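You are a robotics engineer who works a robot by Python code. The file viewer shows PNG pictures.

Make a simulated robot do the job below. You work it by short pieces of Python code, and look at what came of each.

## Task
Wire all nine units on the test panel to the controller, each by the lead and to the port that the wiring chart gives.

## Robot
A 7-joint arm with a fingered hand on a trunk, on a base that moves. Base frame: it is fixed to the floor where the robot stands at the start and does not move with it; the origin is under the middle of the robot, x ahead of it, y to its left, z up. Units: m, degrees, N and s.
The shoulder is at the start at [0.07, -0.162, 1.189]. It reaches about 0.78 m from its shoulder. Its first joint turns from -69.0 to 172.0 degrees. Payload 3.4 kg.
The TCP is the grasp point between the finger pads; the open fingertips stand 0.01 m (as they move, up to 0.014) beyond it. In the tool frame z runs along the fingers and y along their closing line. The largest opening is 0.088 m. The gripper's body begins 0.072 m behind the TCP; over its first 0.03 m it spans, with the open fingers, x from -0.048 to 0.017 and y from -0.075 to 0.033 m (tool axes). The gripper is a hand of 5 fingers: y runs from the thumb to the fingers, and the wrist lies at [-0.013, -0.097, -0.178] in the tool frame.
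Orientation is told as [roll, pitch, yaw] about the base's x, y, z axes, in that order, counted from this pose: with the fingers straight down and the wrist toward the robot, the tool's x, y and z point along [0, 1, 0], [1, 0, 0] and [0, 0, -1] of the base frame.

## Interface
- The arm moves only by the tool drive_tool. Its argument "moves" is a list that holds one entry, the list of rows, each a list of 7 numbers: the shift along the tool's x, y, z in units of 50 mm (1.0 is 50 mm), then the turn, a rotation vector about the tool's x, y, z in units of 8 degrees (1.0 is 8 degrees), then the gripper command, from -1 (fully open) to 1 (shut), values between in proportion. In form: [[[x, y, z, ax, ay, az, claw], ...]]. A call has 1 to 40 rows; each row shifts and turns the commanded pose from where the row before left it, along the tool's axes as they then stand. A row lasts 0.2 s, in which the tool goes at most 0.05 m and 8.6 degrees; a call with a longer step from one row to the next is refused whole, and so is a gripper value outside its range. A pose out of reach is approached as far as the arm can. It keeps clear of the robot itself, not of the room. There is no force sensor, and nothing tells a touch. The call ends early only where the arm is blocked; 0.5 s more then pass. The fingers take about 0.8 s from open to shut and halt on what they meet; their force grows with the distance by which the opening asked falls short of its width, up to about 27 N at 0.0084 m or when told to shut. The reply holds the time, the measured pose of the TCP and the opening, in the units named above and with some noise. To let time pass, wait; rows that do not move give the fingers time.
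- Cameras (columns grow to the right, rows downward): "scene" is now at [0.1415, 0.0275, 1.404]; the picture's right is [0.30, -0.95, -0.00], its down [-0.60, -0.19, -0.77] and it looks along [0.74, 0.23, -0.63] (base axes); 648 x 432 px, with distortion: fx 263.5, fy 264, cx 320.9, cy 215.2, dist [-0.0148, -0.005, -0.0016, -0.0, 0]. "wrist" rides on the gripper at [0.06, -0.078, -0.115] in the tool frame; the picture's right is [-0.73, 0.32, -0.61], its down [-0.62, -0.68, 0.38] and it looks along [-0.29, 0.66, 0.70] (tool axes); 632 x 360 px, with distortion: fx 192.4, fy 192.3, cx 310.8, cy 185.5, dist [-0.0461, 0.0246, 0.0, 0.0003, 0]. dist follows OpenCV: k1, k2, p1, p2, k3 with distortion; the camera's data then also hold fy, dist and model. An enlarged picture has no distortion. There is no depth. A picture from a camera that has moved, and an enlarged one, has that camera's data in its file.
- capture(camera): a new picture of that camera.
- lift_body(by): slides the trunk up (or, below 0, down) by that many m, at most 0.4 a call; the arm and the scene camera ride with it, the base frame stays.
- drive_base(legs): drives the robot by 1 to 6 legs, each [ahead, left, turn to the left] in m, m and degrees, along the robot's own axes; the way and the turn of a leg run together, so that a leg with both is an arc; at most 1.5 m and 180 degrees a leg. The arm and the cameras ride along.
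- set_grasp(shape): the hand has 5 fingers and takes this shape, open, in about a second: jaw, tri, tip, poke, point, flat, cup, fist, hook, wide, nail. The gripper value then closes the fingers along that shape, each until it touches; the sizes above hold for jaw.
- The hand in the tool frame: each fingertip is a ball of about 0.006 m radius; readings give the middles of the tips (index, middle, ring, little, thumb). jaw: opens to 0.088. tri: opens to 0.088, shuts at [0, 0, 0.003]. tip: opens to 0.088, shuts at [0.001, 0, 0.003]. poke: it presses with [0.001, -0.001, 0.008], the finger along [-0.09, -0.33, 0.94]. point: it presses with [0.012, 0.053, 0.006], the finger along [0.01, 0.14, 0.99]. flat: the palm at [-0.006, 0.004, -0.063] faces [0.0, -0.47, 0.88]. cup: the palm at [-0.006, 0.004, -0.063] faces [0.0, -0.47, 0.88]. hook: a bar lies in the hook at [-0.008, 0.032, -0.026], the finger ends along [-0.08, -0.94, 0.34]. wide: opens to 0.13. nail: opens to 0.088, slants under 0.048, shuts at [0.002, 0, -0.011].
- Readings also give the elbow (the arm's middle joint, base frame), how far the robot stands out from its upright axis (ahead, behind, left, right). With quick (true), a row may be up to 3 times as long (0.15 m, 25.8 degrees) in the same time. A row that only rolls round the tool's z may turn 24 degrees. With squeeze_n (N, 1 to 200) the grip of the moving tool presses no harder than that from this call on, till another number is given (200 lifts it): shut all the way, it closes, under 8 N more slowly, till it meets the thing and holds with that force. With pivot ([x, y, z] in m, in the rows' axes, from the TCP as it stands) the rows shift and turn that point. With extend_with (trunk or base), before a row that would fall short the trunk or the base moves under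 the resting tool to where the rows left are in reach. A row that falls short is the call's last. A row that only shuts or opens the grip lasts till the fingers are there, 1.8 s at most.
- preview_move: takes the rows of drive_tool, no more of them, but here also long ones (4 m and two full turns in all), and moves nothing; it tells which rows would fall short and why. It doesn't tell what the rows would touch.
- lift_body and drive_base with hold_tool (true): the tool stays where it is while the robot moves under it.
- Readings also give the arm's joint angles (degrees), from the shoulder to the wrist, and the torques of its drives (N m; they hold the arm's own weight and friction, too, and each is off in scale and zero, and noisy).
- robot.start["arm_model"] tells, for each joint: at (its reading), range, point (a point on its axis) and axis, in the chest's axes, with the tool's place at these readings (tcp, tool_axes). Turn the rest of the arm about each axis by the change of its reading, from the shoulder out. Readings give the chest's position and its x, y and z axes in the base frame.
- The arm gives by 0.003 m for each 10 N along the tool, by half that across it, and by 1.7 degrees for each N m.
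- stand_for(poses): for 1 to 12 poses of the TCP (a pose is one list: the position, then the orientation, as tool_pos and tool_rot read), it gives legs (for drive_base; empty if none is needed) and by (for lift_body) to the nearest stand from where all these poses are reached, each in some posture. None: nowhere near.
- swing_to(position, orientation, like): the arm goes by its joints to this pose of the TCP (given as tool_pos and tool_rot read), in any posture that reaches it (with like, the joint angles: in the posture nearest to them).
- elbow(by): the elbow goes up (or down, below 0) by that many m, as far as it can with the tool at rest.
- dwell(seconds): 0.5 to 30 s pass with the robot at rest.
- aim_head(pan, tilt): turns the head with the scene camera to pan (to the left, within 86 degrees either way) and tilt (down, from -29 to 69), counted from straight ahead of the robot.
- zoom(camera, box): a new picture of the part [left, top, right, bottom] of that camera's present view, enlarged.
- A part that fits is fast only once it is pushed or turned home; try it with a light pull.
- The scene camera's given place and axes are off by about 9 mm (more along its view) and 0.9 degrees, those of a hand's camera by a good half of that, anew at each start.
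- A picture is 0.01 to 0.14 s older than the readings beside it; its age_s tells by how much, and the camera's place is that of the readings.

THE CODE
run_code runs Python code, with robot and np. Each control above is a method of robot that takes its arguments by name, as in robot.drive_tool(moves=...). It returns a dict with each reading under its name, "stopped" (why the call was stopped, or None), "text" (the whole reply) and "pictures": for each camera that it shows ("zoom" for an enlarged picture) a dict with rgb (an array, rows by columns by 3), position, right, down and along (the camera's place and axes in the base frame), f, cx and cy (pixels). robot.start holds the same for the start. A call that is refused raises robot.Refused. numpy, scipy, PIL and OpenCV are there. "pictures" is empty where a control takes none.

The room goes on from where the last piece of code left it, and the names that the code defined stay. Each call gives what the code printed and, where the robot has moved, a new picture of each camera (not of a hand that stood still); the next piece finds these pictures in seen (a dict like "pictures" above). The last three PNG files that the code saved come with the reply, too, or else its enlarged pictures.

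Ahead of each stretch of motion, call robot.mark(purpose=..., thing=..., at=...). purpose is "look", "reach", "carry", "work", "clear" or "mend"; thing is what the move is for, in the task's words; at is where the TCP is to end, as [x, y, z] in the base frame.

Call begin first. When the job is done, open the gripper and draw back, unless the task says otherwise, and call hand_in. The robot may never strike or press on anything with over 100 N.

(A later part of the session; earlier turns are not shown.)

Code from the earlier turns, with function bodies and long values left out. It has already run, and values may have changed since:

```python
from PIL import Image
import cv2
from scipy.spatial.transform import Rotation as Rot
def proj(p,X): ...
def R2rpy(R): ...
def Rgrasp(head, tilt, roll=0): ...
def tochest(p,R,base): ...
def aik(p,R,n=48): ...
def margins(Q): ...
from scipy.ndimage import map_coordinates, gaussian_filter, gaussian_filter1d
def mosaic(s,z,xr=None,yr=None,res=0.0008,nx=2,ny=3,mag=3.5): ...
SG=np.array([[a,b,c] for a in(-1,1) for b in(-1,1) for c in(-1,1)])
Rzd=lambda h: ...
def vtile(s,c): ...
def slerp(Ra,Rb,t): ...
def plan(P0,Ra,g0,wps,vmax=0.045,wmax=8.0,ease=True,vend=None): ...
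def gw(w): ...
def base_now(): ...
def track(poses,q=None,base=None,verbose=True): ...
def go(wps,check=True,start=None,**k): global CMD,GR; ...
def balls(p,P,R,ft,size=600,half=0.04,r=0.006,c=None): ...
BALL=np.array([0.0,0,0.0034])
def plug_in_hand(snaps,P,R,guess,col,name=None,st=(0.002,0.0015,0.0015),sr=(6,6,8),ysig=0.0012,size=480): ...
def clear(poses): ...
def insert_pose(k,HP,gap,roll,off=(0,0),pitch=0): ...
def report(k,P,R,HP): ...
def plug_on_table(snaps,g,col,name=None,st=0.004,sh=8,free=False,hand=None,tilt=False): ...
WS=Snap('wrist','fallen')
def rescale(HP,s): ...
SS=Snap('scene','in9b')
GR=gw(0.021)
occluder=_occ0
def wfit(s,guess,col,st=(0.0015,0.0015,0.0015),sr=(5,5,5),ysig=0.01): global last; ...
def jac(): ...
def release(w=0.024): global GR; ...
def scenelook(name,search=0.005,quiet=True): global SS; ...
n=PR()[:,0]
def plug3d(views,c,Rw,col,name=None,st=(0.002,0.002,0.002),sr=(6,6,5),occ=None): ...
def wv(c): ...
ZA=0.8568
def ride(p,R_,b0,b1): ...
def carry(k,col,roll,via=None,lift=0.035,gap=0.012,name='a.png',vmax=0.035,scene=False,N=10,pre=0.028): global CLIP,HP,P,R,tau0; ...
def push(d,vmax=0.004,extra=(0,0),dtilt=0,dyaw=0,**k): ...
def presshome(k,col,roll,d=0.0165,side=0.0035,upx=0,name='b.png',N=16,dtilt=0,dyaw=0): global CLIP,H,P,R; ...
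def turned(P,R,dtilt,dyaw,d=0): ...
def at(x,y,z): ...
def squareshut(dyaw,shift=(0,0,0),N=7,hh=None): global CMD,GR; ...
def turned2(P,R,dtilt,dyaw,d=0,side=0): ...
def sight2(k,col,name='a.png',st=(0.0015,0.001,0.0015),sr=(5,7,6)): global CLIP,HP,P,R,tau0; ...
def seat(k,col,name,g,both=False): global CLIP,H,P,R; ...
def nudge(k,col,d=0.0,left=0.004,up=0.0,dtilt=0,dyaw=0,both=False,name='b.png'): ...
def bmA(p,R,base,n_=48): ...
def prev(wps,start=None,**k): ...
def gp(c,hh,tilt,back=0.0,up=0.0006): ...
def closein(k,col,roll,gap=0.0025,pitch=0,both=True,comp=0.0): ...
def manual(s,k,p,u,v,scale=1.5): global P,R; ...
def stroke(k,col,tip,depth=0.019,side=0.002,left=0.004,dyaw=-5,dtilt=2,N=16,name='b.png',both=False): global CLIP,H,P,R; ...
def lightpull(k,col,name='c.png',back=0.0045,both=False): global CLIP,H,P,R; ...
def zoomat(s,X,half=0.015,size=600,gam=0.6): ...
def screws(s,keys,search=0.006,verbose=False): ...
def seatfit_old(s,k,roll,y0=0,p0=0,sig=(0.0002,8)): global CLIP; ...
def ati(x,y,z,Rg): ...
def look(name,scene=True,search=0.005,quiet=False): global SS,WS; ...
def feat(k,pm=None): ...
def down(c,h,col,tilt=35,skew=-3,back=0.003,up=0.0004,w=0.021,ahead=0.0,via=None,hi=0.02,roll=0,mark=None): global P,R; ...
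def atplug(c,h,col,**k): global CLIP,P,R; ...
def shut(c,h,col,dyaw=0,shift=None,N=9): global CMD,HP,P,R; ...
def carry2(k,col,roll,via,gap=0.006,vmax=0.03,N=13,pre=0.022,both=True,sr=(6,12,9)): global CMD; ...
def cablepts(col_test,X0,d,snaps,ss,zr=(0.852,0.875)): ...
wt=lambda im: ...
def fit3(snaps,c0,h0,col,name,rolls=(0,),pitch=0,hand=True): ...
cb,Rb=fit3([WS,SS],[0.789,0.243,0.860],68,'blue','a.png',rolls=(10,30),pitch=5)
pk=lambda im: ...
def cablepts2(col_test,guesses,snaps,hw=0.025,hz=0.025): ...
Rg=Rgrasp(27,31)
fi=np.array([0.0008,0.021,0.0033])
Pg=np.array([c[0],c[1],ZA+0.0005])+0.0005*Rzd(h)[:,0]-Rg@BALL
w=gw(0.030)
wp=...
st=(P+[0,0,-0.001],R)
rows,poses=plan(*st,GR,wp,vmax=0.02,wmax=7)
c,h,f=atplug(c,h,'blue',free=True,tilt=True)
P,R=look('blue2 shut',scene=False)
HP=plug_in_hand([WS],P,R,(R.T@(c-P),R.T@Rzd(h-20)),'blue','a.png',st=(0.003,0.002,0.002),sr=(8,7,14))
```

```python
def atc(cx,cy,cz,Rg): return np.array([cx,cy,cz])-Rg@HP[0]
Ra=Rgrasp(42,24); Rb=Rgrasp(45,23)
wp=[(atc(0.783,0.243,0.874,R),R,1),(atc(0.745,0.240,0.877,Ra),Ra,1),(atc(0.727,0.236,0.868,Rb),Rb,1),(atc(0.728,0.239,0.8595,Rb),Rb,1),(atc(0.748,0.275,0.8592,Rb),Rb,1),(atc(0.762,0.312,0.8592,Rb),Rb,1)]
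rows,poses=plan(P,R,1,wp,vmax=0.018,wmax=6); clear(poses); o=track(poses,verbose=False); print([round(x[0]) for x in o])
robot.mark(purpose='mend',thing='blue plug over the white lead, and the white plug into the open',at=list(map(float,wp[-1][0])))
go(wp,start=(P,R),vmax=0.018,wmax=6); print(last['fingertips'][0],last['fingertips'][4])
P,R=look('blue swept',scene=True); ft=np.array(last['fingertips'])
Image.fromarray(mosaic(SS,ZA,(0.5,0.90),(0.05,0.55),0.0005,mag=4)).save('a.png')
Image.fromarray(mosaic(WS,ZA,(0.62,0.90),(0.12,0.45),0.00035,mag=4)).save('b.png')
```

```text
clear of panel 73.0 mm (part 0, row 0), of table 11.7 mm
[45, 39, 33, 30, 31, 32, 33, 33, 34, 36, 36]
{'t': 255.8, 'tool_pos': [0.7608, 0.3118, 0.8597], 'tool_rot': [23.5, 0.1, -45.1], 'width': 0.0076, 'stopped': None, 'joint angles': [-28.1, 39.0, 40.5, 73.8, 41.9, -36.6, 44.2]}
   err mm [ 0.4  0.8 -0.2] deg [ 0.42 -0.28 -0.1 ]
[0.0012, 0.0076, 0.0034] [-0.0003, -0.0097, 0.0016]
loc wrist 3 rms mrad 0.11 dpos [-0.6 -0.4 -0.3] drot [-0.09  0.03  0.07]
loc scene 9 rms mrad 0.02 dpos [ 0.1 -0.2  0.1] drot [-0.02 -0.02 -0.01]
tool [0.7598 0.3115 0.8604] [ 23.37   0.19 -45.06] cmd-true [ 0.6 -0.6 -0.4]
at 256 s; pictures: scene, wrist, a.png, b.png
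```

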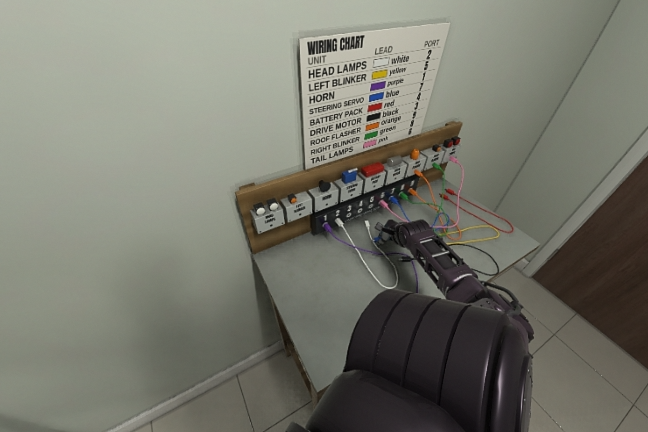

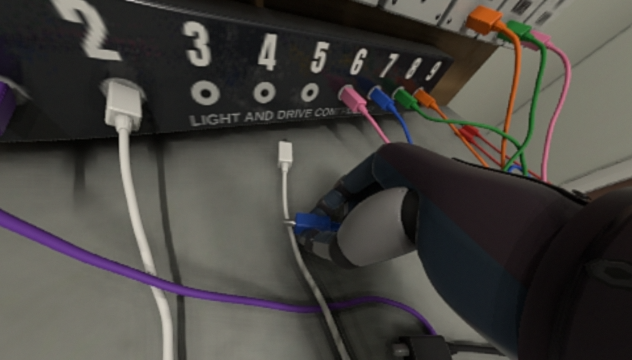

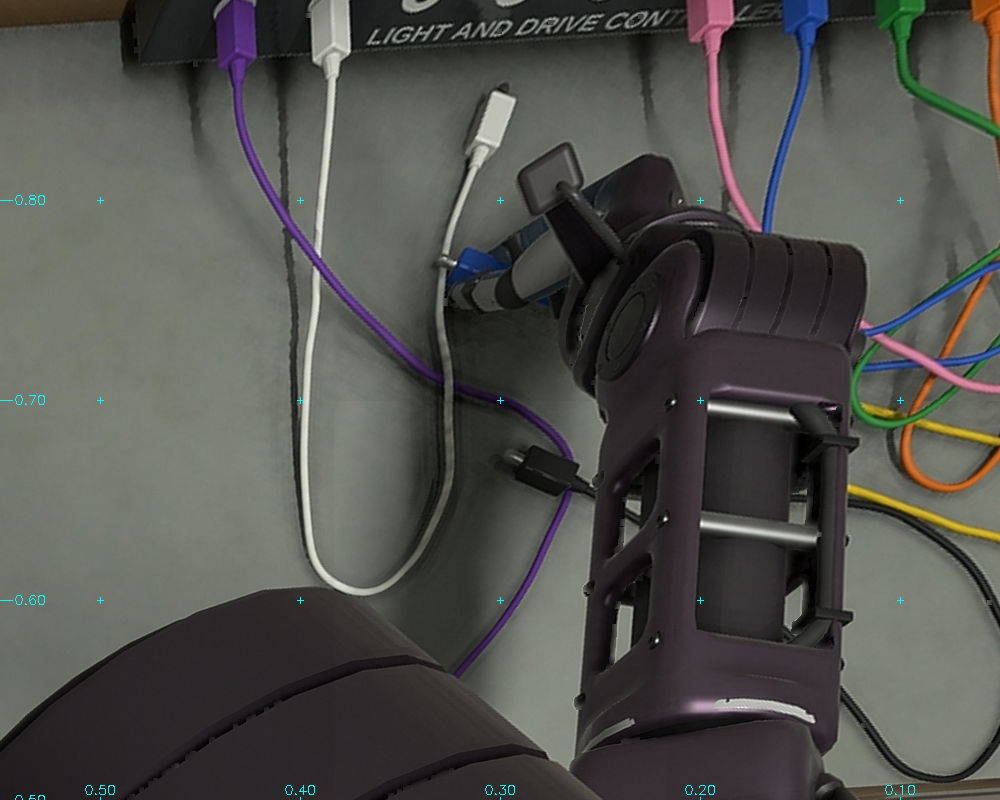

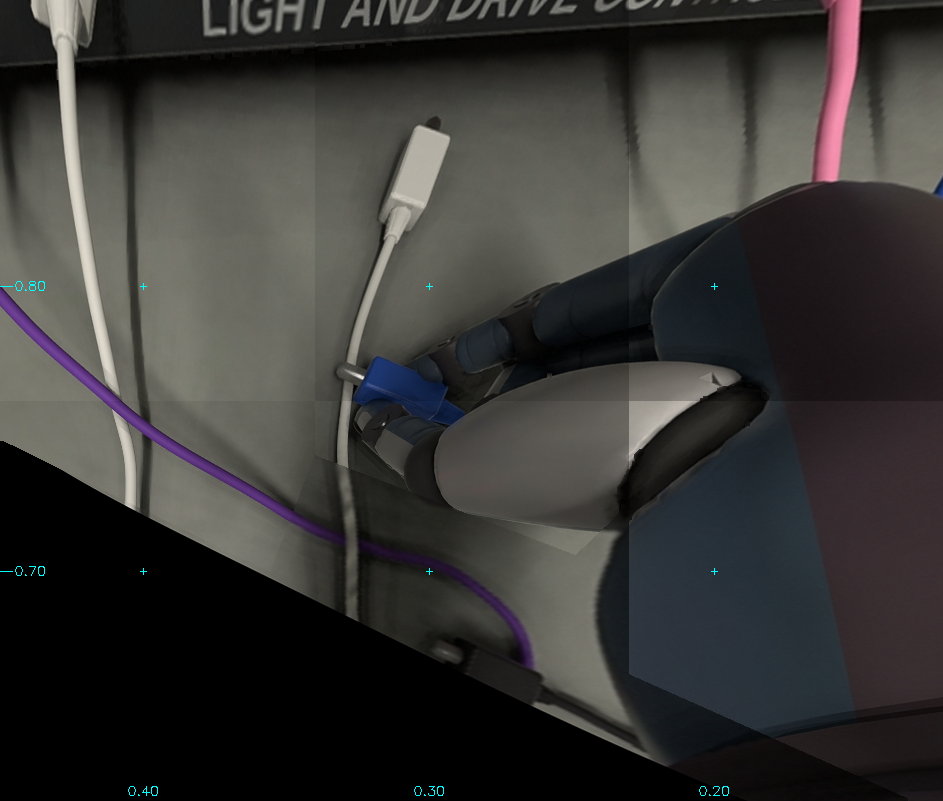

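```python
Rb=Rgrasp(48,23); Pe=atc(0.738,0.243,0.8585,Rb)
robot.mark(purpose='mend',thing='blue plug, lay it aside until ports 3 to 5 are wired',at=list(map(float,Pe)))
go([(atc(0.752,0.285,0.860,R),R,1),(Pe,Rb,1)],start=(P,R),vmax=0.02,wmax=6); print(last['fingertips'][0],last['fingertips'][4])
release(0.028)
P,R=look('blue parked',scene=True); ft=np.array(last['fingertips'])
Image.fromarray(mosaic(SS,ZA,(0.5,0.90),(0.05,0.55),0.0005,mag=4)).save('a.png')
Image.fromarray(balls(WS.tile(P+0.04*SG,2),P,R,ft,half=0.045)).save('b.png')
cw_,hw=plug_on_table([WS,SS],(0.836,0.298,-22),'white','c.png',st=0.008)
```

```text
{'t': 257.3, 'tool_pos': [0.7366, 0.2415, 0.8603], 'tool_rot': [22.9, -0.1, -42.0], 'width': 0.0061, 'stopped': None, 'joint angles': [-33.0, 45.9, 41.2, 57.0, 73.7, -29.3, 14.6]}
   err mm [ 0.2 -0.4  1.1] deg [-0.14 -0.01 -0.  ]
[0.0012, 0.0076, 0.0034] [0.0016, -0.0104, 0.0027]
{'t': 259.0, 'tool_pos': [0.7371, 0.2414, 0.8603], 'tool_rot': [22.9, -0.1, -42.0], 'width': 0.0245, 'stopped': None, 'joint angles': [-33.0, 45.9, 41.2, 57.1, 73.4, -29.3, 14.9]}
loc wrist 3 rms mrad 0.19 dpos [-0.6  0.5  0.4] drot [-0.08 -0.01 -0.01]
loc scene 9 rms mrad 0.02 dpos [ 0.1 -0.2  0.1] drot [-0.02 -0.02 -0.01]
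tool [0.7363 0.242  0.8605] [ 22.91  -0.26 -42.06] cmd-true [ 0.2 -0.2 -1.3]
plug [0.8392 0.3056 0.8568] [ 0.   0.  -9.9] [(101, 130), (128, 138)]
at 259 s; pictures: scene, wrist, a.png, b.png, c.png
```

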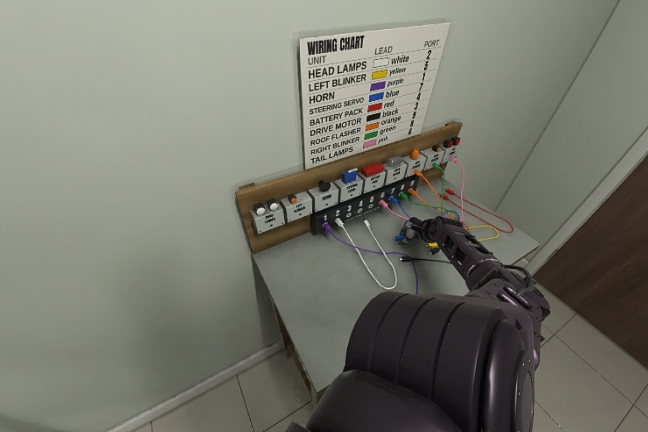

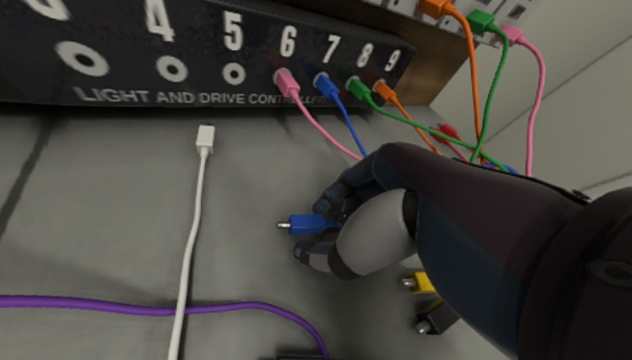

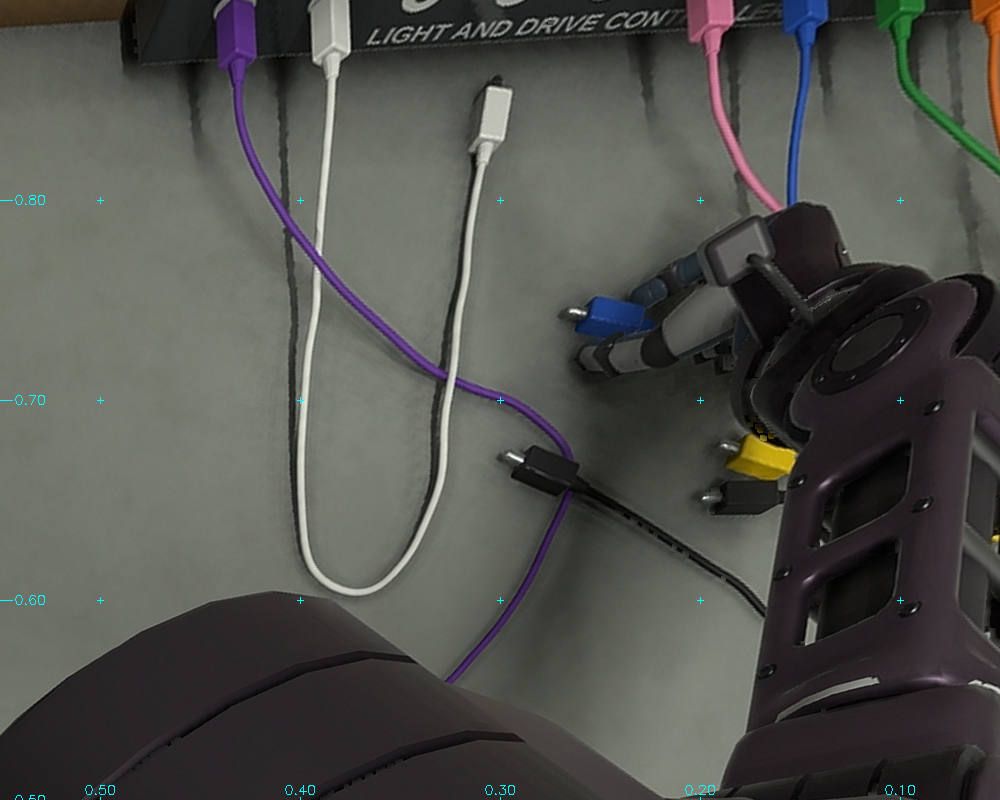

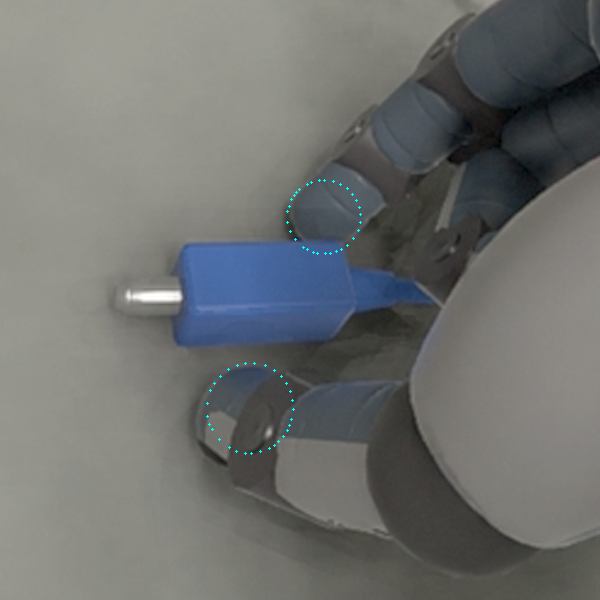

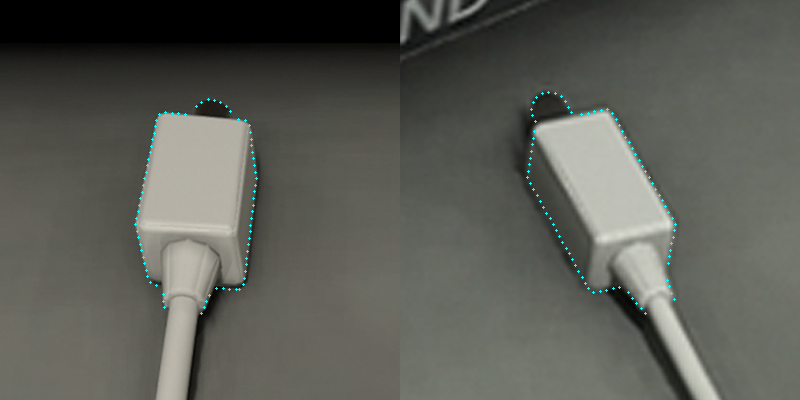

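```python
import inspect
P,R=look('resume',scene=True,quiet=True)
im=mosaic(SS,ZA,(0.48,0.90),(0.05,0.65),res=0.0006)
Image.fromarray(im).save('a.png')
Image.fromarray(SS.pic()['rgb']).resize((1296,864),Image.BICUBIC).save('b.png')
Image.fromarray(WS.pic()['rgb']).resize((1264,720),Image.BICUBIC).save('c.png')
print(cw_,hw,last['fingertips'],last['opening'] if 'opening' in last else last.keys())
```

```text
tool [0.7363 0.242  0.8605] [ 22.91  -0.26 -42.06] cmd-true [ 0.2 -0.2 -1.3]
[0.8392 0.3056 0.8568] -9.930441024996503 [[0.0, 0.0176, 0.0028], [-0.0069, -0.0037, -0.0408], [-0.0206, -0.0064, -0.0479], [-0.0299, -0.0069, -0.0531], [-0.0001, -0.0175, 0.0025]] dict_keys(['stopped', 'text', 't', 'tool_pos', 'tool_rot', 'width', 'shape', 'fingertips', 'joint angles', 'joint torques', 'elbow', "joints allow a turn about the tool's z of", 'trunk travel left (down, up)', 'robot x, y, heading', 'stands out', 'chest position', 'chest axes', 'head pan, tilt', 'pictures'])
at 259 s; pictures: a.png, b.png, c.png
```

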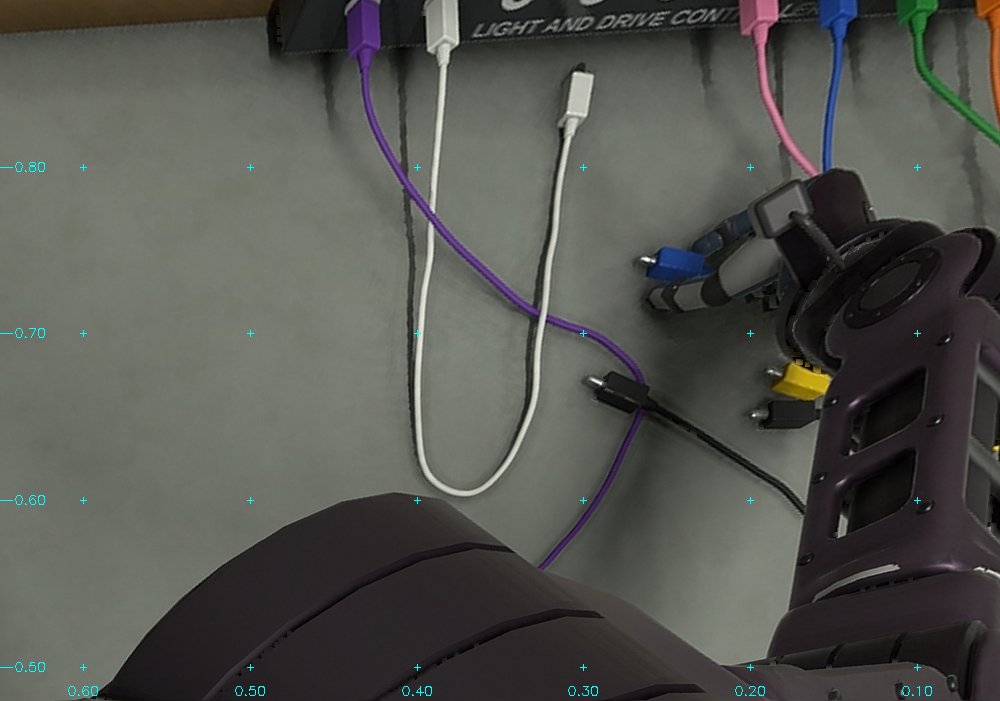

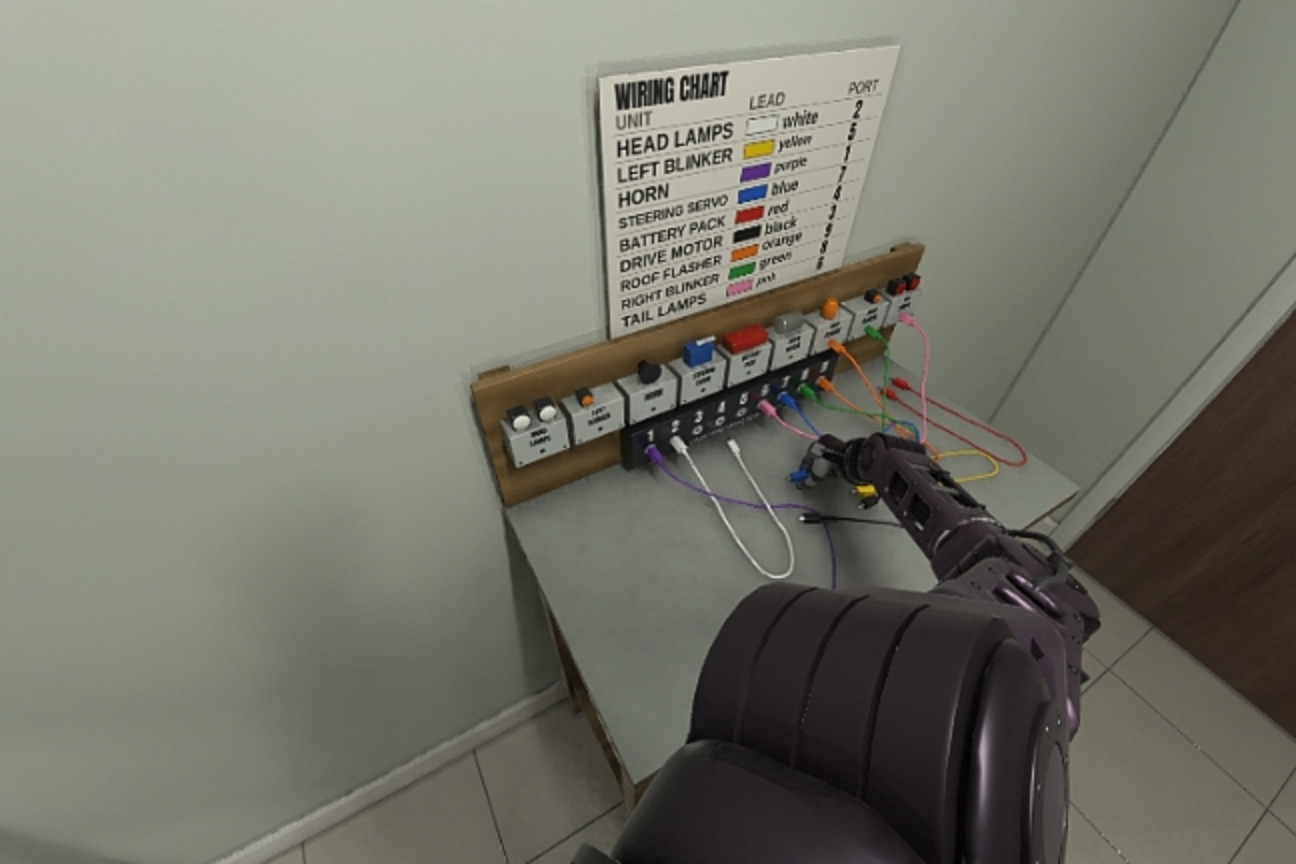

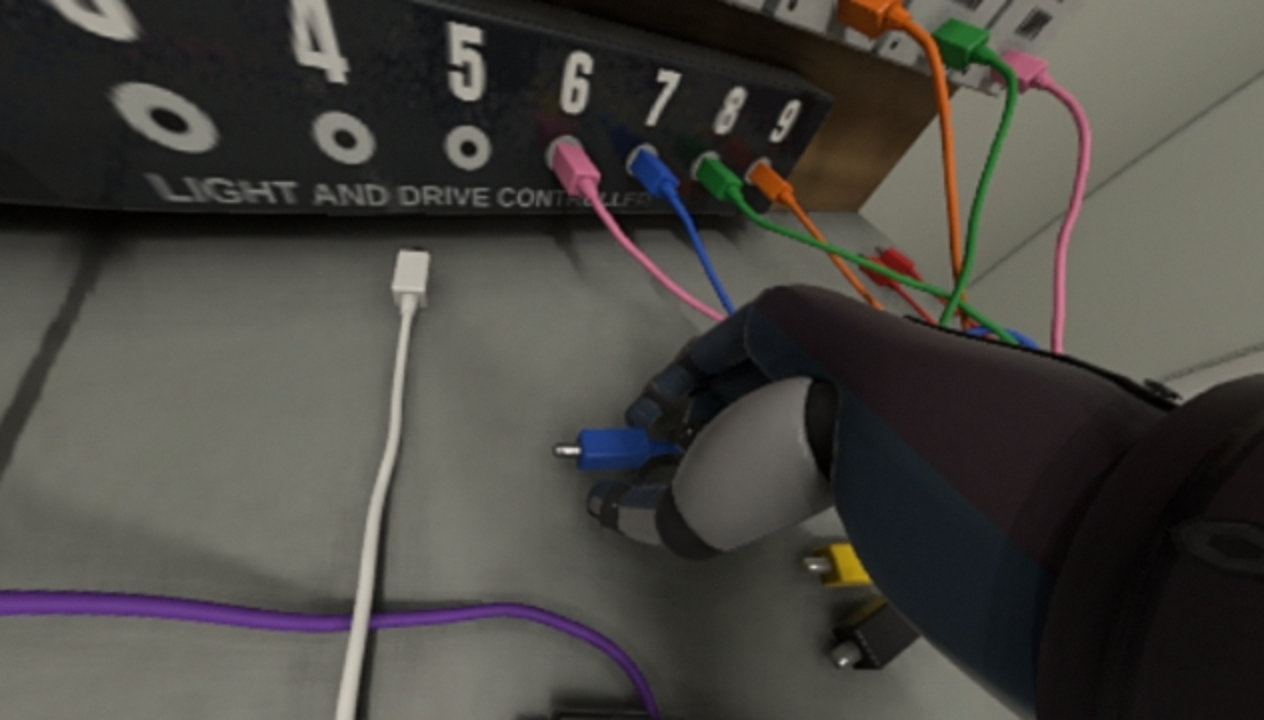

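```python
c,h=plug_on_table([WS,SS],(0.8392,0.3056,-9.9),'white','a.png')
for tilt,skew in [(35,-3),(38,-3),(35,2)]:
    Rg=Rgrasp(h+skew,tilt); Pg=np.array([c[0],c[1],ZA])+Rzd(h)@[-0.003,0,0.0004]-Rg@BALL
    print(tilt,skew,Pg); clear([(Pg,Rg)]); track([(Pg,Rg)])
HP0=(Rgrasp(h-3,35).T@(c-Pg),Rgrasp(h-3,35).T@Rzd(h))
for roll in (30,40,50,60):
    Pi,Ri=insert_pose('u1',HP0,-0.0098,roll); print(roll,np.round(R2rpy(Ri),1)); clear([(Pi,Ri)]); track([(Pi,Ri)])
print(base_now(), feat('u1'), feat('u2'))
```

```text
plug [0.8392 0.3055 0.8568] [ 0.   0.  -9.9] [(94, 130), (122, 138)]
35 -3 [0.8343 0.3065 0.86  ]
clear of panel 4.4 mm (part 5, row 0), of table 2.1 mm
[0.834 0.306 0.86 ] 30 [ 16.  24.  53.  58. -37. -51. 103.]
38 -3 [0.8342 0.3065 0.8599]
clear of panel 11.7 mm (part 5, row 0), of table -0.6 mm
[0.834 0.307 0.86 ] 30 [ 11.  25.  47.  59. -33. -51. 111.]
35 2 [0.8343 0.3063 0.86  ]
clear of panel 12.6 mm (part 5, row 0), of table 2.1 mm
[0.834 0.306 0.86 ] 28 [  7.  29.  41.  60. -24. -53. 107.]
30 [ 33.3  30.  -89.8]
clear of panel 22.9 mm (part 0, row 0), of table 118.2 mm
[0.828 0.617 0.988] 8 [ -58.  137.    1.  108.   51.  -35. -137.]
40 [ 32.5  39.9 -90.2]
clear of panel 22.9 mm (part 0, row 0), of table 114.2 mm
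[0.828 0.617 0.988] 11 [ -55.  126.    3.  107.   48.  -30. -142.]
50 [ 31.4  49.9 -91. ]
clear of panel 22.9 mm (part 0, row 0), of table 110.6 mm
[0.828 0.616 0.987] 11 [ -0.  63.  -5. 105.  49. -70. 161.]
60 [ 29.8  59.9 -92.3]
clear of panel 22.9 mm (part 0, row 0), of table 107.4 mm
[0.828 0.616 0.987] 17 [ -6.  60.   4. 102.  57. -63. 155.]
(0.2217, 0.7248, 30.2, 1.3008) [0.8458 0.6201 0.9855] [0.8513 0.5343 0.9855]
at 259 s; pictures: a.png
```

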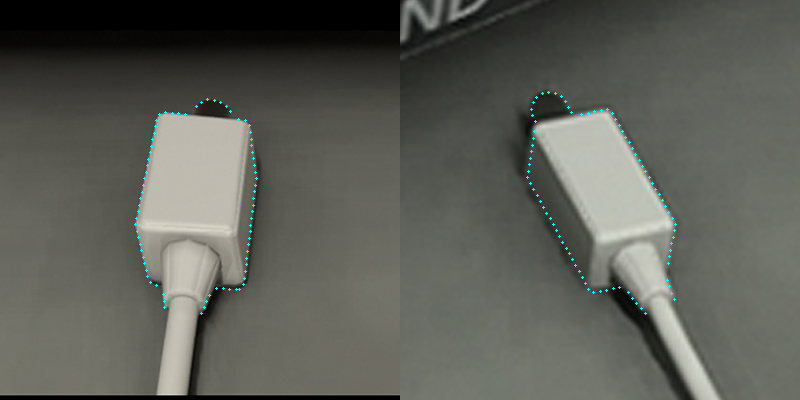

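```python
via=[(P+[0,0.002,0.022],R,GR),(np.array([0.775,0.295,0.897]),Rgrasp(22,31),gw(0.022))]
Rg=Rgrasp(h+1,35); Pg=np.array([c[0],c[1],ZA])+Rzd(h)@[-0.003,0,0.0004]-Rg@BALL
poses=prev(via+[(Pg+[-0.003,0,0.02],Rg,gw(0.021)),(Pg,Rg,gw(0.021))],vmax=0.028,wmax=7.5); clear(poses); o=track(poses)
```

```text
11 every row is in reach

clear of panel 11.0 mm (part 5, row 10), of table 2.1 mm
[0.736 0.243 0.875] 30 [-36.  46.  43.  61.  71. -30.  19.]
[0.739 0.25  0.888] 31 [-35.  42.  47.  68.  57. -34.  33.]
[0.748 0.266 0.893] 31 [-35.  41.  46.  75.  42. -36.  54.]
[0.761 0.284 0.896] 36 [-30.  37.  46.  80.  29. -41.  68.]
[0.774 0.295 0.897] 35 [-25.  35.  45.  82.  19. -46.  78.]
[0.788 0.299 0.896] 30 [-17.  33.  45.  81.   9. -51.  83.]
[0.803 0.302 0.894] 27 [ -9.  31.  44.  78.  -1. -54.  88.]
[0.818 0.305 0.889] 25 [ -2.  29.  44.  74. -11. -56.  94.]
[0.829 0.306 0.883] 24 [  5.  28.  44.  69. -21. -57. 100.]
[0.833 0.306 0.871] 26 [  8.  27.  44.  63. -25. -55. 105.]
[0.834 0.306 0.86 ] 29 [ 10.  27.  45.  60. -27. -52. 105.]
at 259 s; pictures: scene, wrist
```

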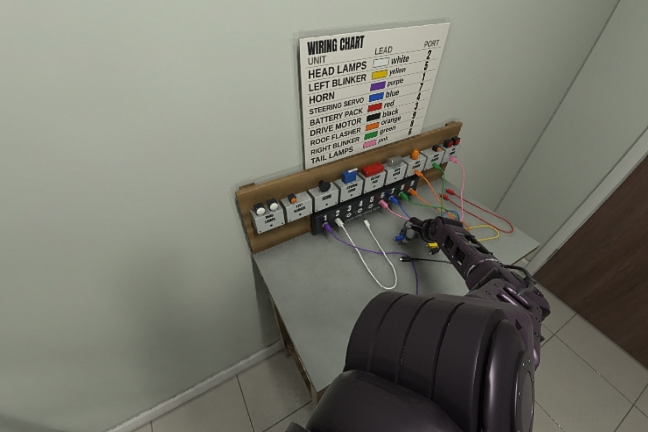

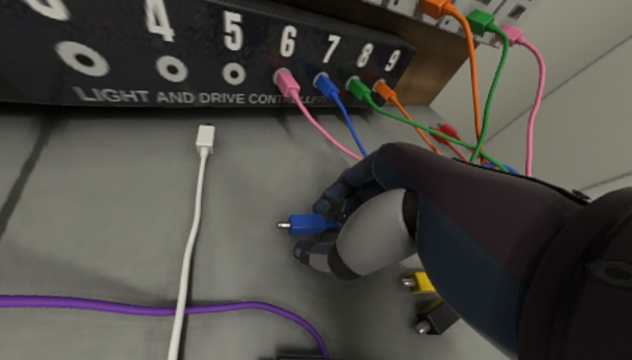

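```python
c,h,f=down(c,h,'white',tilt=35,skew=1,via=via,mark='white lead (free plug)')
```

```text
clear of panel 11.0 mm (part 5, row 9), of table 2.1 mm
{'t': 261.9, 'tool_pos': [0.834, 0.3077, 0.86], 'tool_rot': [35.1, -0.1, -98.8], 'width': 0.0213, 'stopped': None, 'joint angles': [9.1, 27.4, 44.1, 60.6, -26.7, -53.0, 105.6]}
   err mm [-0.3  1.3  0. ] deg [-0.11 -0.08  0.1 ]
tool [0.8347 0.3071 0.8607] [ 35.1   -0.11 -98.78] cmd-true [-0.4 -0.7 -0.8]
plug [0.8395 0.3055 0.8568] [ 0.   0.  -9.4] [(125, 180)]
index,thumb [[ -2.7 -16.1   1.8]
 [ -2.4  18.4   2.2]] skew 0.6
at 262 s; pictures: scene, wrist, a.png, b.png
```

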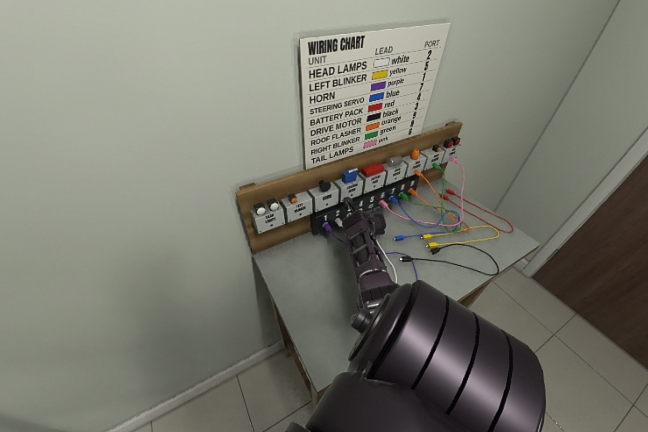

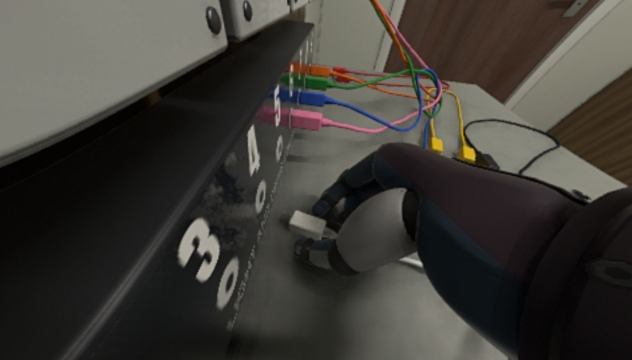

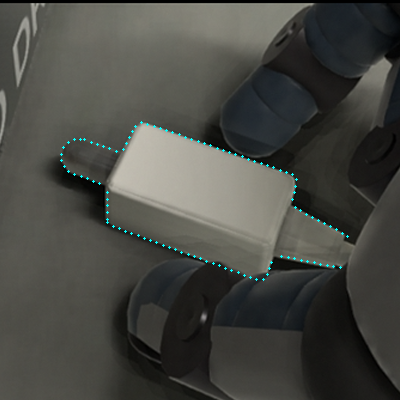

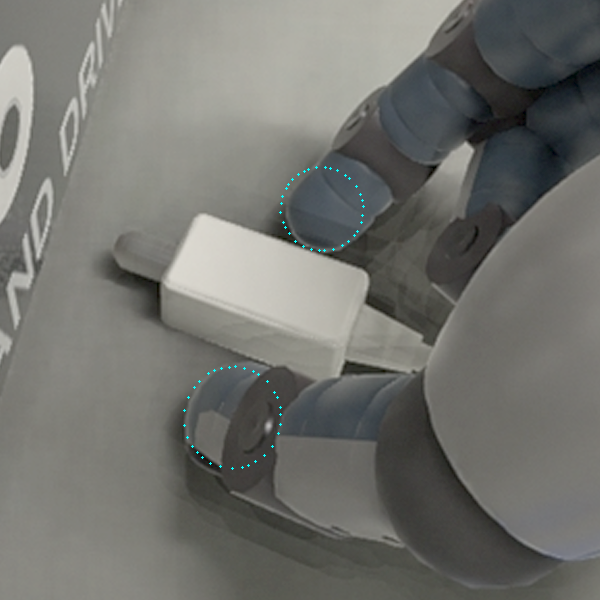

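```python
shut(c,h,'white',shift=(0,-0.0008,-0.0006))
scenelook('white shut')
Image.fromarray(mosaic(SS,ZA,(0.48,0.90),(-0.2,0.35),res=0.0006)).save('b.png')
via=[(P+[-0.025,0.005,0.035],Rgrasp(-5,35,3),1),(np.array([0.775,0.42,0.975]),Rgrasp(2,35,25),1),(np.array([0.775,0.56,0.995]),Rgrasp(4,35,48),1)]
Pi,Ri=insert_pose('u1',HP,0.006,55)
poses=prev(via+[(Pi-0.022*n+[0,0,0.003],slerp(via[-1][1],Ri,0.9),1),(Pi,Ri,1)],vmax=0.03,wmax=7.5); clear(poses); o=track(poses)
```

```text
{'t': 262.9, 'tool_pos': [0.8356, 0.306, 0.8601], 'tool_rot': [35.1, -0.1, -98.8], 'width': 0.0072, 'stopped': None, 'joint angles': [9.2, 27.5, 44.1, 60.3, -26.7, -52.7, 105.7]}
[0.0009, 0.0096, 0.0038] [0.0024, -0.0115, 0.0032]
tool [0.835  0.3059 0.8607] [ 35.14  -0.06 -98.77] cmd-true [-0.9 -0.3 -1.3]
in hand c [1.  0.4 6.8] tip [20.2 -0.1 18.8] roll,pitch,yaw vs nominal [ 1.  -3.1  1.2] [(79, 178)] | index,thumb in plug [-1.9 -9.1  2.6] [-0.5 12.   3.6]
plug at [0.8397 0.3048 0.8557]
15 every row is in reach

clear of panel 23.2 mm (part 5, row 0), of table 15.2 mm
[0.825 0.307 0.874] 27 [ 10.  23.  52.  68. -26. -54.  95.]
[0.809 0.312 0.898] 23 [ 10.  19.  60.  79. -20. -58.  81.]
[0.797 0.326 0.921] 14 [ 10.  18.  62.  88. -13. -67.  74.]
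[0.788 0.348 0.939] 5 [  9.  17.  62.  95.  -8. -76.  73.]
[0.781 0.372 0.955] -2 [ 10.  15.  63. 101.  -6. -83.  72.]
[0.776 0.399 0.968] -8 [ 11.  13.  63. 106.  -4. -89.  71.]
[0.775 0.427 0.977] -14 [ 13.  12.  62. 109.  -2. -95.  72.]
[0.775 0.456 0.983] -19 [  15.   11.   61.  112.   -1. -100.   74.]
[0.775 0.486 0.989] -22 [  19.    8.   62.  114.   -2. -103.   73.]
[0.775 0.515 0.992] -26 [  22.    5.   62.  115.   -2. -107.   74.]
[0.775 0.545 0.995] -28 [  25.    1.   63.  116.   -3. -109.   74.]
[0.776 0.575 0.995] -29 [  28.   -2.   63.  117.   -5. -110.   74.]
[0.784 0.604 0.993] -29 [  32.   -5.   63.  115.   -8. -110.   74.]
[0.801 0.614 0.99 ] -28 [  35.   -5.   64.  110.  -10. -109.   74.]
[0.813 0.614 0.989] -26 [  36.   -3.   63.  107.  -10. -107.   75.]
at 263 s; pictures: scene, wrist, a.png, b.png
```

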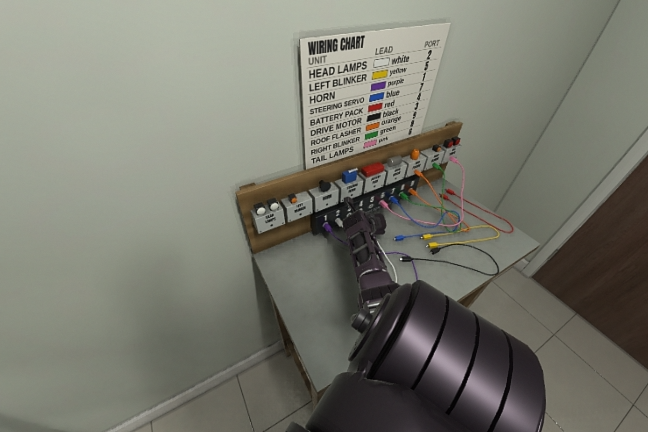

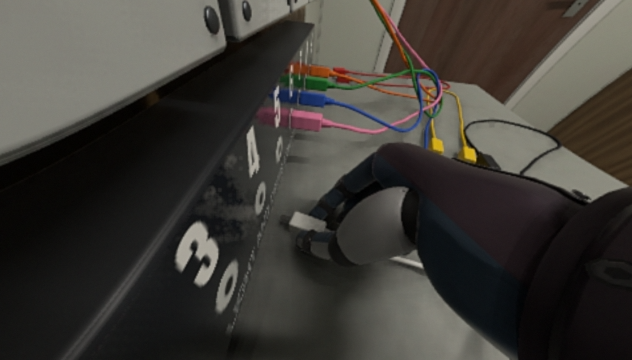

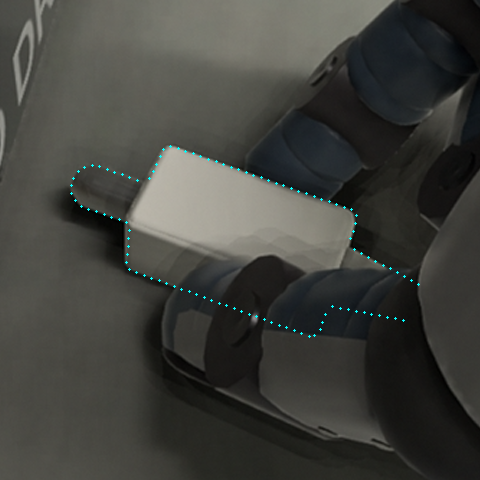

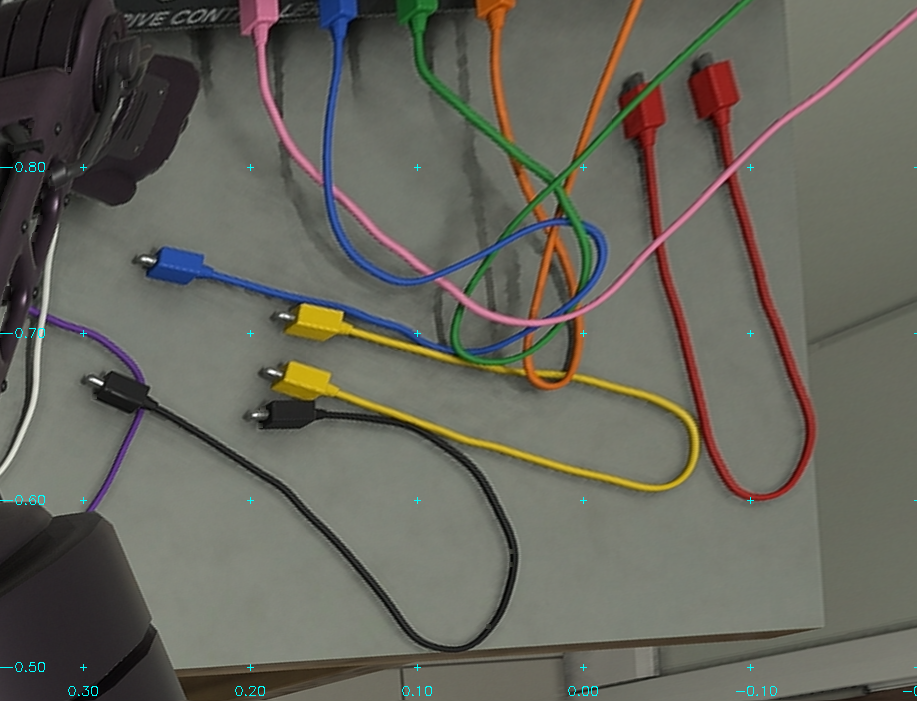

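```python
def best(poses,base=None,step=1):
    base=base or base_now()
    for p,R_ in poses[::step]:
        Q,EL=aik(*tochest(p,R_,base),n=120)
        if not len(Q): print('out',p); continue
        m=margins(Q); m=np.where((Q[:,5]<0)&(Q[:,6]>0),m,m-100); i=m.argmax(); print(np.round(p,3),round(m[i]),np.round(Q[i]))
best(poses)
print([j['range'] for j in robot.start['arm_model']['joints']] if 'joints' in robot.start['arm_model'] else robot.start['arm_model'])
rows,_=plan(P,R,1,via+[(Pi-0.022*n+[0,0,0.003],slerp(via[-1][1],Ri,0.9),1),(Pi,Ri,1),(Pi+0.02*n,Ri,1)],vmax=0.03,wmax=7.5)
print(robot.preview_move(moves=[rows])['text'][:800])
```

```text
[0.825 0.307 0.874] 39 [ 49.  17. 108.  68. -43. -25.  36.]
[0.809 0.312 0.898] 38 [ 52.  15. 108.  79. -32. -35.  21.]
[0.797 0.326 0.921] 36 [ 57.  14. 110.  88. -30. -45.  13.]
[0.788 0.348 0.939] 32 [ 67.  15. 115.  95. -31. -49.   3.]
[0.781 0.372 0.955] 25 [ 71.  13. 114. 101. -33. -56.   2.]
[0.776 0.399 0.968] 20 [ 74.  11. 114. 106. -36. -61.   1.]
[0.775 0.427 0.977] 15 [ 77.  10. 113. 109. -38. -66.   2.]
[0.775 0.456 0.983] 16 [-49.  63.  36. 112.  42. -65. 150.]
[0.775 0.486 0.989] 17 [-49.  65.  34. 114.  45. -64. 154.]
[0.775 0.515 0.992] 16 [-45.  66.  31. 115.  48. -64. 156.]
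[0.775 0.545 0.995] 15 [-38.  64.  26. 116.  49. -65. 157.]
[0.776 0.575 0.995] 17 [ 99.   7. 129. 117. -51. -64.   1.]
[0.784 0.604 0.993] 16 [100.   4. 131. 115. -53. -63.   5.]
[0.801 0.614 0.99 ] 16 [ 99.   5. 131. 110. -56. -62.  11.]
[0.813 0.614 0.989] 17 [ 97.   4. 128. 107. -57. -64.  15.]
{'at': [151.56, 6.24, -95.86, 106.0, -67.11, 80.78, -83.37], 'range': [[-66.0, 170.0], [-23.0, 147.0], [-147.0, 147.0], [2.0, 144.0], [-164.0, 164.0], [-81.0, 81.0], [-172.0, 172.0]], 'point': [[0.0697, -0.0944, 0.0001], [0.0697, -0.1609, 0.0001], [0.1135, -0.1709, 0.0812], [0.2199, -0.1661, 0.2715], [0.2344, -0.0794, 0.2794], [0.2354, 0.0946, 0.2444], [0.2685, 0.0946, 0.2005]], 'axis': [[0.0, -1.0, 0.0006], [0.8795, -0.0003, -0.4759], [0.4731, -0.1081, 0.8743], [-0.8696, 0.1019, 0.4831], [0.0054, 0.9804, -0.197], [-0.7931, -0.1158, -0.5979], [0.602, -0.0004, -0.7985]], 'slides': [False, False, False, False, False, False, False], 'tcp': [0.3323, 0.1071, 0.0666], 'tool_axes': [[-0.0001, 1.0, -0.0005], [1.0, 0.0001, 0.0003], [0.0003, -0.0005, -1.0]]}
every row is in reach
fingertips at the last pose, as now bent (base frame): [[0.836, 0.612, 0.976], [0.807, 0.591, 1.006], [0.792, 0.593, 1.008], [0.781, 0.594, 1.009], [0.837, 0.623, 0.995]]
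at 263 s; pictures: scene, wrist
```

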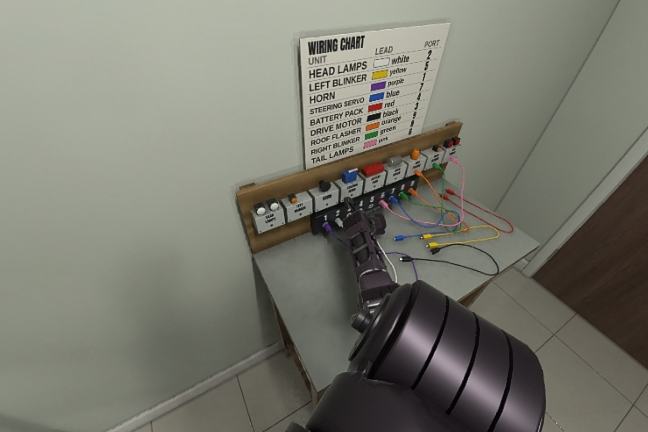

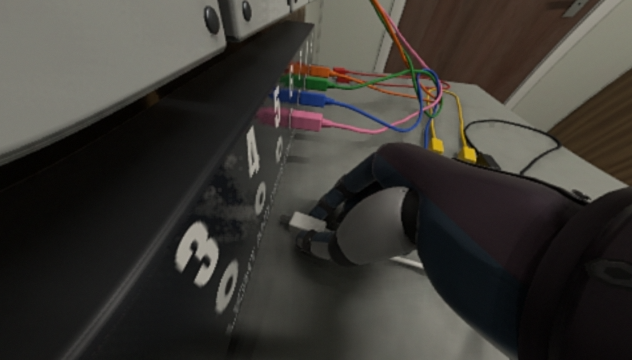

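```python
tip=carry2('u1','white',55,via)
```

```text
clear of panel 22.9 mm (part 5, row 0), of table 14.2 mm
[28, 23, 14, 6, -2, -8, -14, -18, -22, -26, -28, -29, -29, -28, -26]
{'t': 266.7, 'tool_pos': [0.8144, 0.6143, 0.9864], 'tool_rot': [29.8, 55.2, -88.7], 'width': 0.0087, 'stopped': None, 'joint angles': [-7.9, 58.0, 7.4, 106.6, 54.3, -70.3, 151.5]}
   err mm [ 1.4  0.3 -2.5] deg [0.21 0.23 0.05]
[0.0014, 0.0101, 0.0025] [0.0026, -0.0105, 0.0032]
loc wrist 2 rms mrad 0.01 dpos [0.8 0.6 0. ] drot [ 0.03 -0.04 -0.  ]
loc scene 3 rms mrad 0.01 dpos [ 0.2 -0.2  0. ] drot [-0.02 -0.02 -0.01]
tool [0.8145 0.6135 0.988 ] [ 29.93  55.1  -88.56] cmd-true [-1.5  0.4  0.9]
in hand c [0.8 2.  7.7] tip [20.6  1.5 18.8] roll,pitch,yaw vs nominal [-8.  -5.8  1.2] [(74, 178)] | index,thumb in plug [-2.2 -8.7  3.7] [-0.4 11.7  6.5]
tip rel u1 (in,left,up) mm [-4.25 -1.56 -2.19] axis yaw -2.2, up 1.3 deg
in hand c [0.6 2.5 8.4] tip [20.6  1.6 18.8] roll,pitch,yaw vs nominal [-8.9 -7.5  2.3] [(73, 177), (17, 138)] | index,thumb in plug [-2.3 -8.3  4.4] [-0.1 12.   7.4]
tip rel u1 (in,left,up) mm [-4.17 -1.58 -2.24] axis yaw -2.9, up 3.3 deg
at 267 s; pictures: scene, wrist, a.png
```

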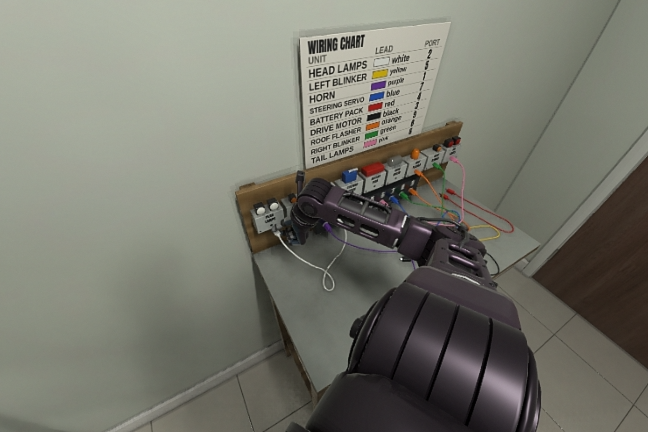

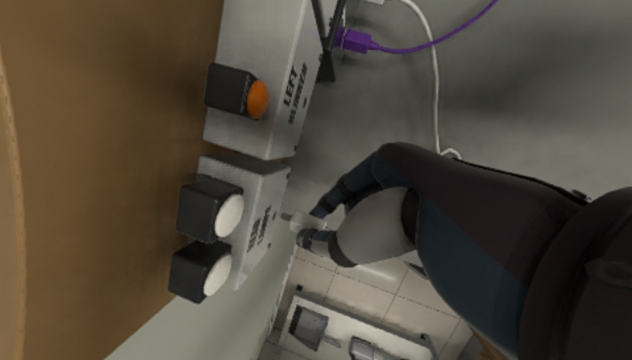

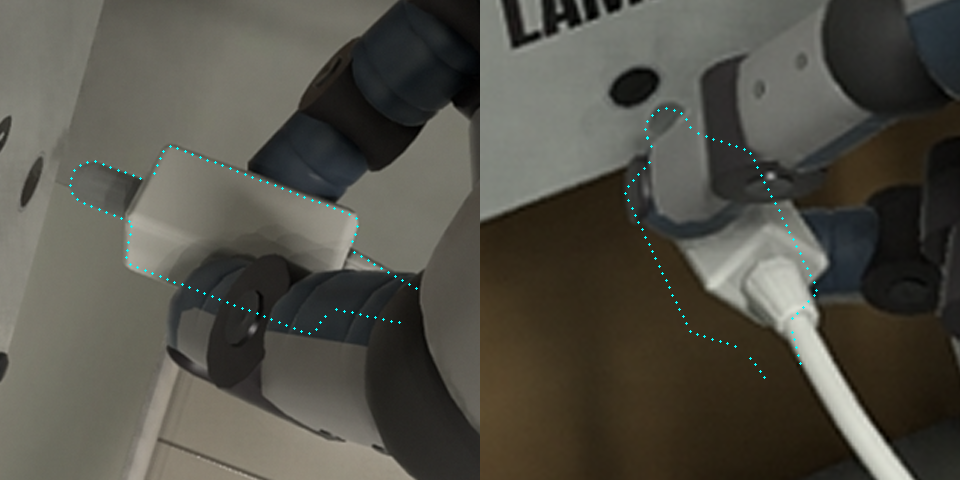

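```python
HPs=HP
for s_ in (0.975,0.96):
    g=rescale(HPs,s_)
    g=plug_in_hand([WS,SS],P,R,g,'white','a.png' if s_==0.975 else 'b.png',(0.001,0.001,0.001),(8,6,6)); report('u1',P,R,g)
    globals()['g%d'%(s_*1000)]=g
```

```text
in hand c [2.2 0.3 5.2] tip [20.5  1.5 18.4] roll,pitch,yaw vs nominal [ 2.4  0.9 -3. ] [(66, 179), (39, 127)] | index,thumb in plug [-1.7 -9.8  2.1] [-1.4 10.8  1.4]
tip rel u1 (in,left,up) mm [-4.49 -1.74 -1.97] axis yaw 0.9, up -5.9 deg
in hand c [ 2.  -0.   4.7] tip [20.6  1.  17.6] roll,pitch,yaw vs nominal [ 2.4 -0.2 -2.7] [(74, 178), (42, 127)] | index,thumb in plug [ -1.3 -10.2   1.8] [-0.9 10.5  1.1]
tip rel u1 (in,left,up) mm [-4.83 -2.12 -1.14] axis yaw 0.2, up -5.0 deg
at 267 s; pictures: a.png, b.png
```

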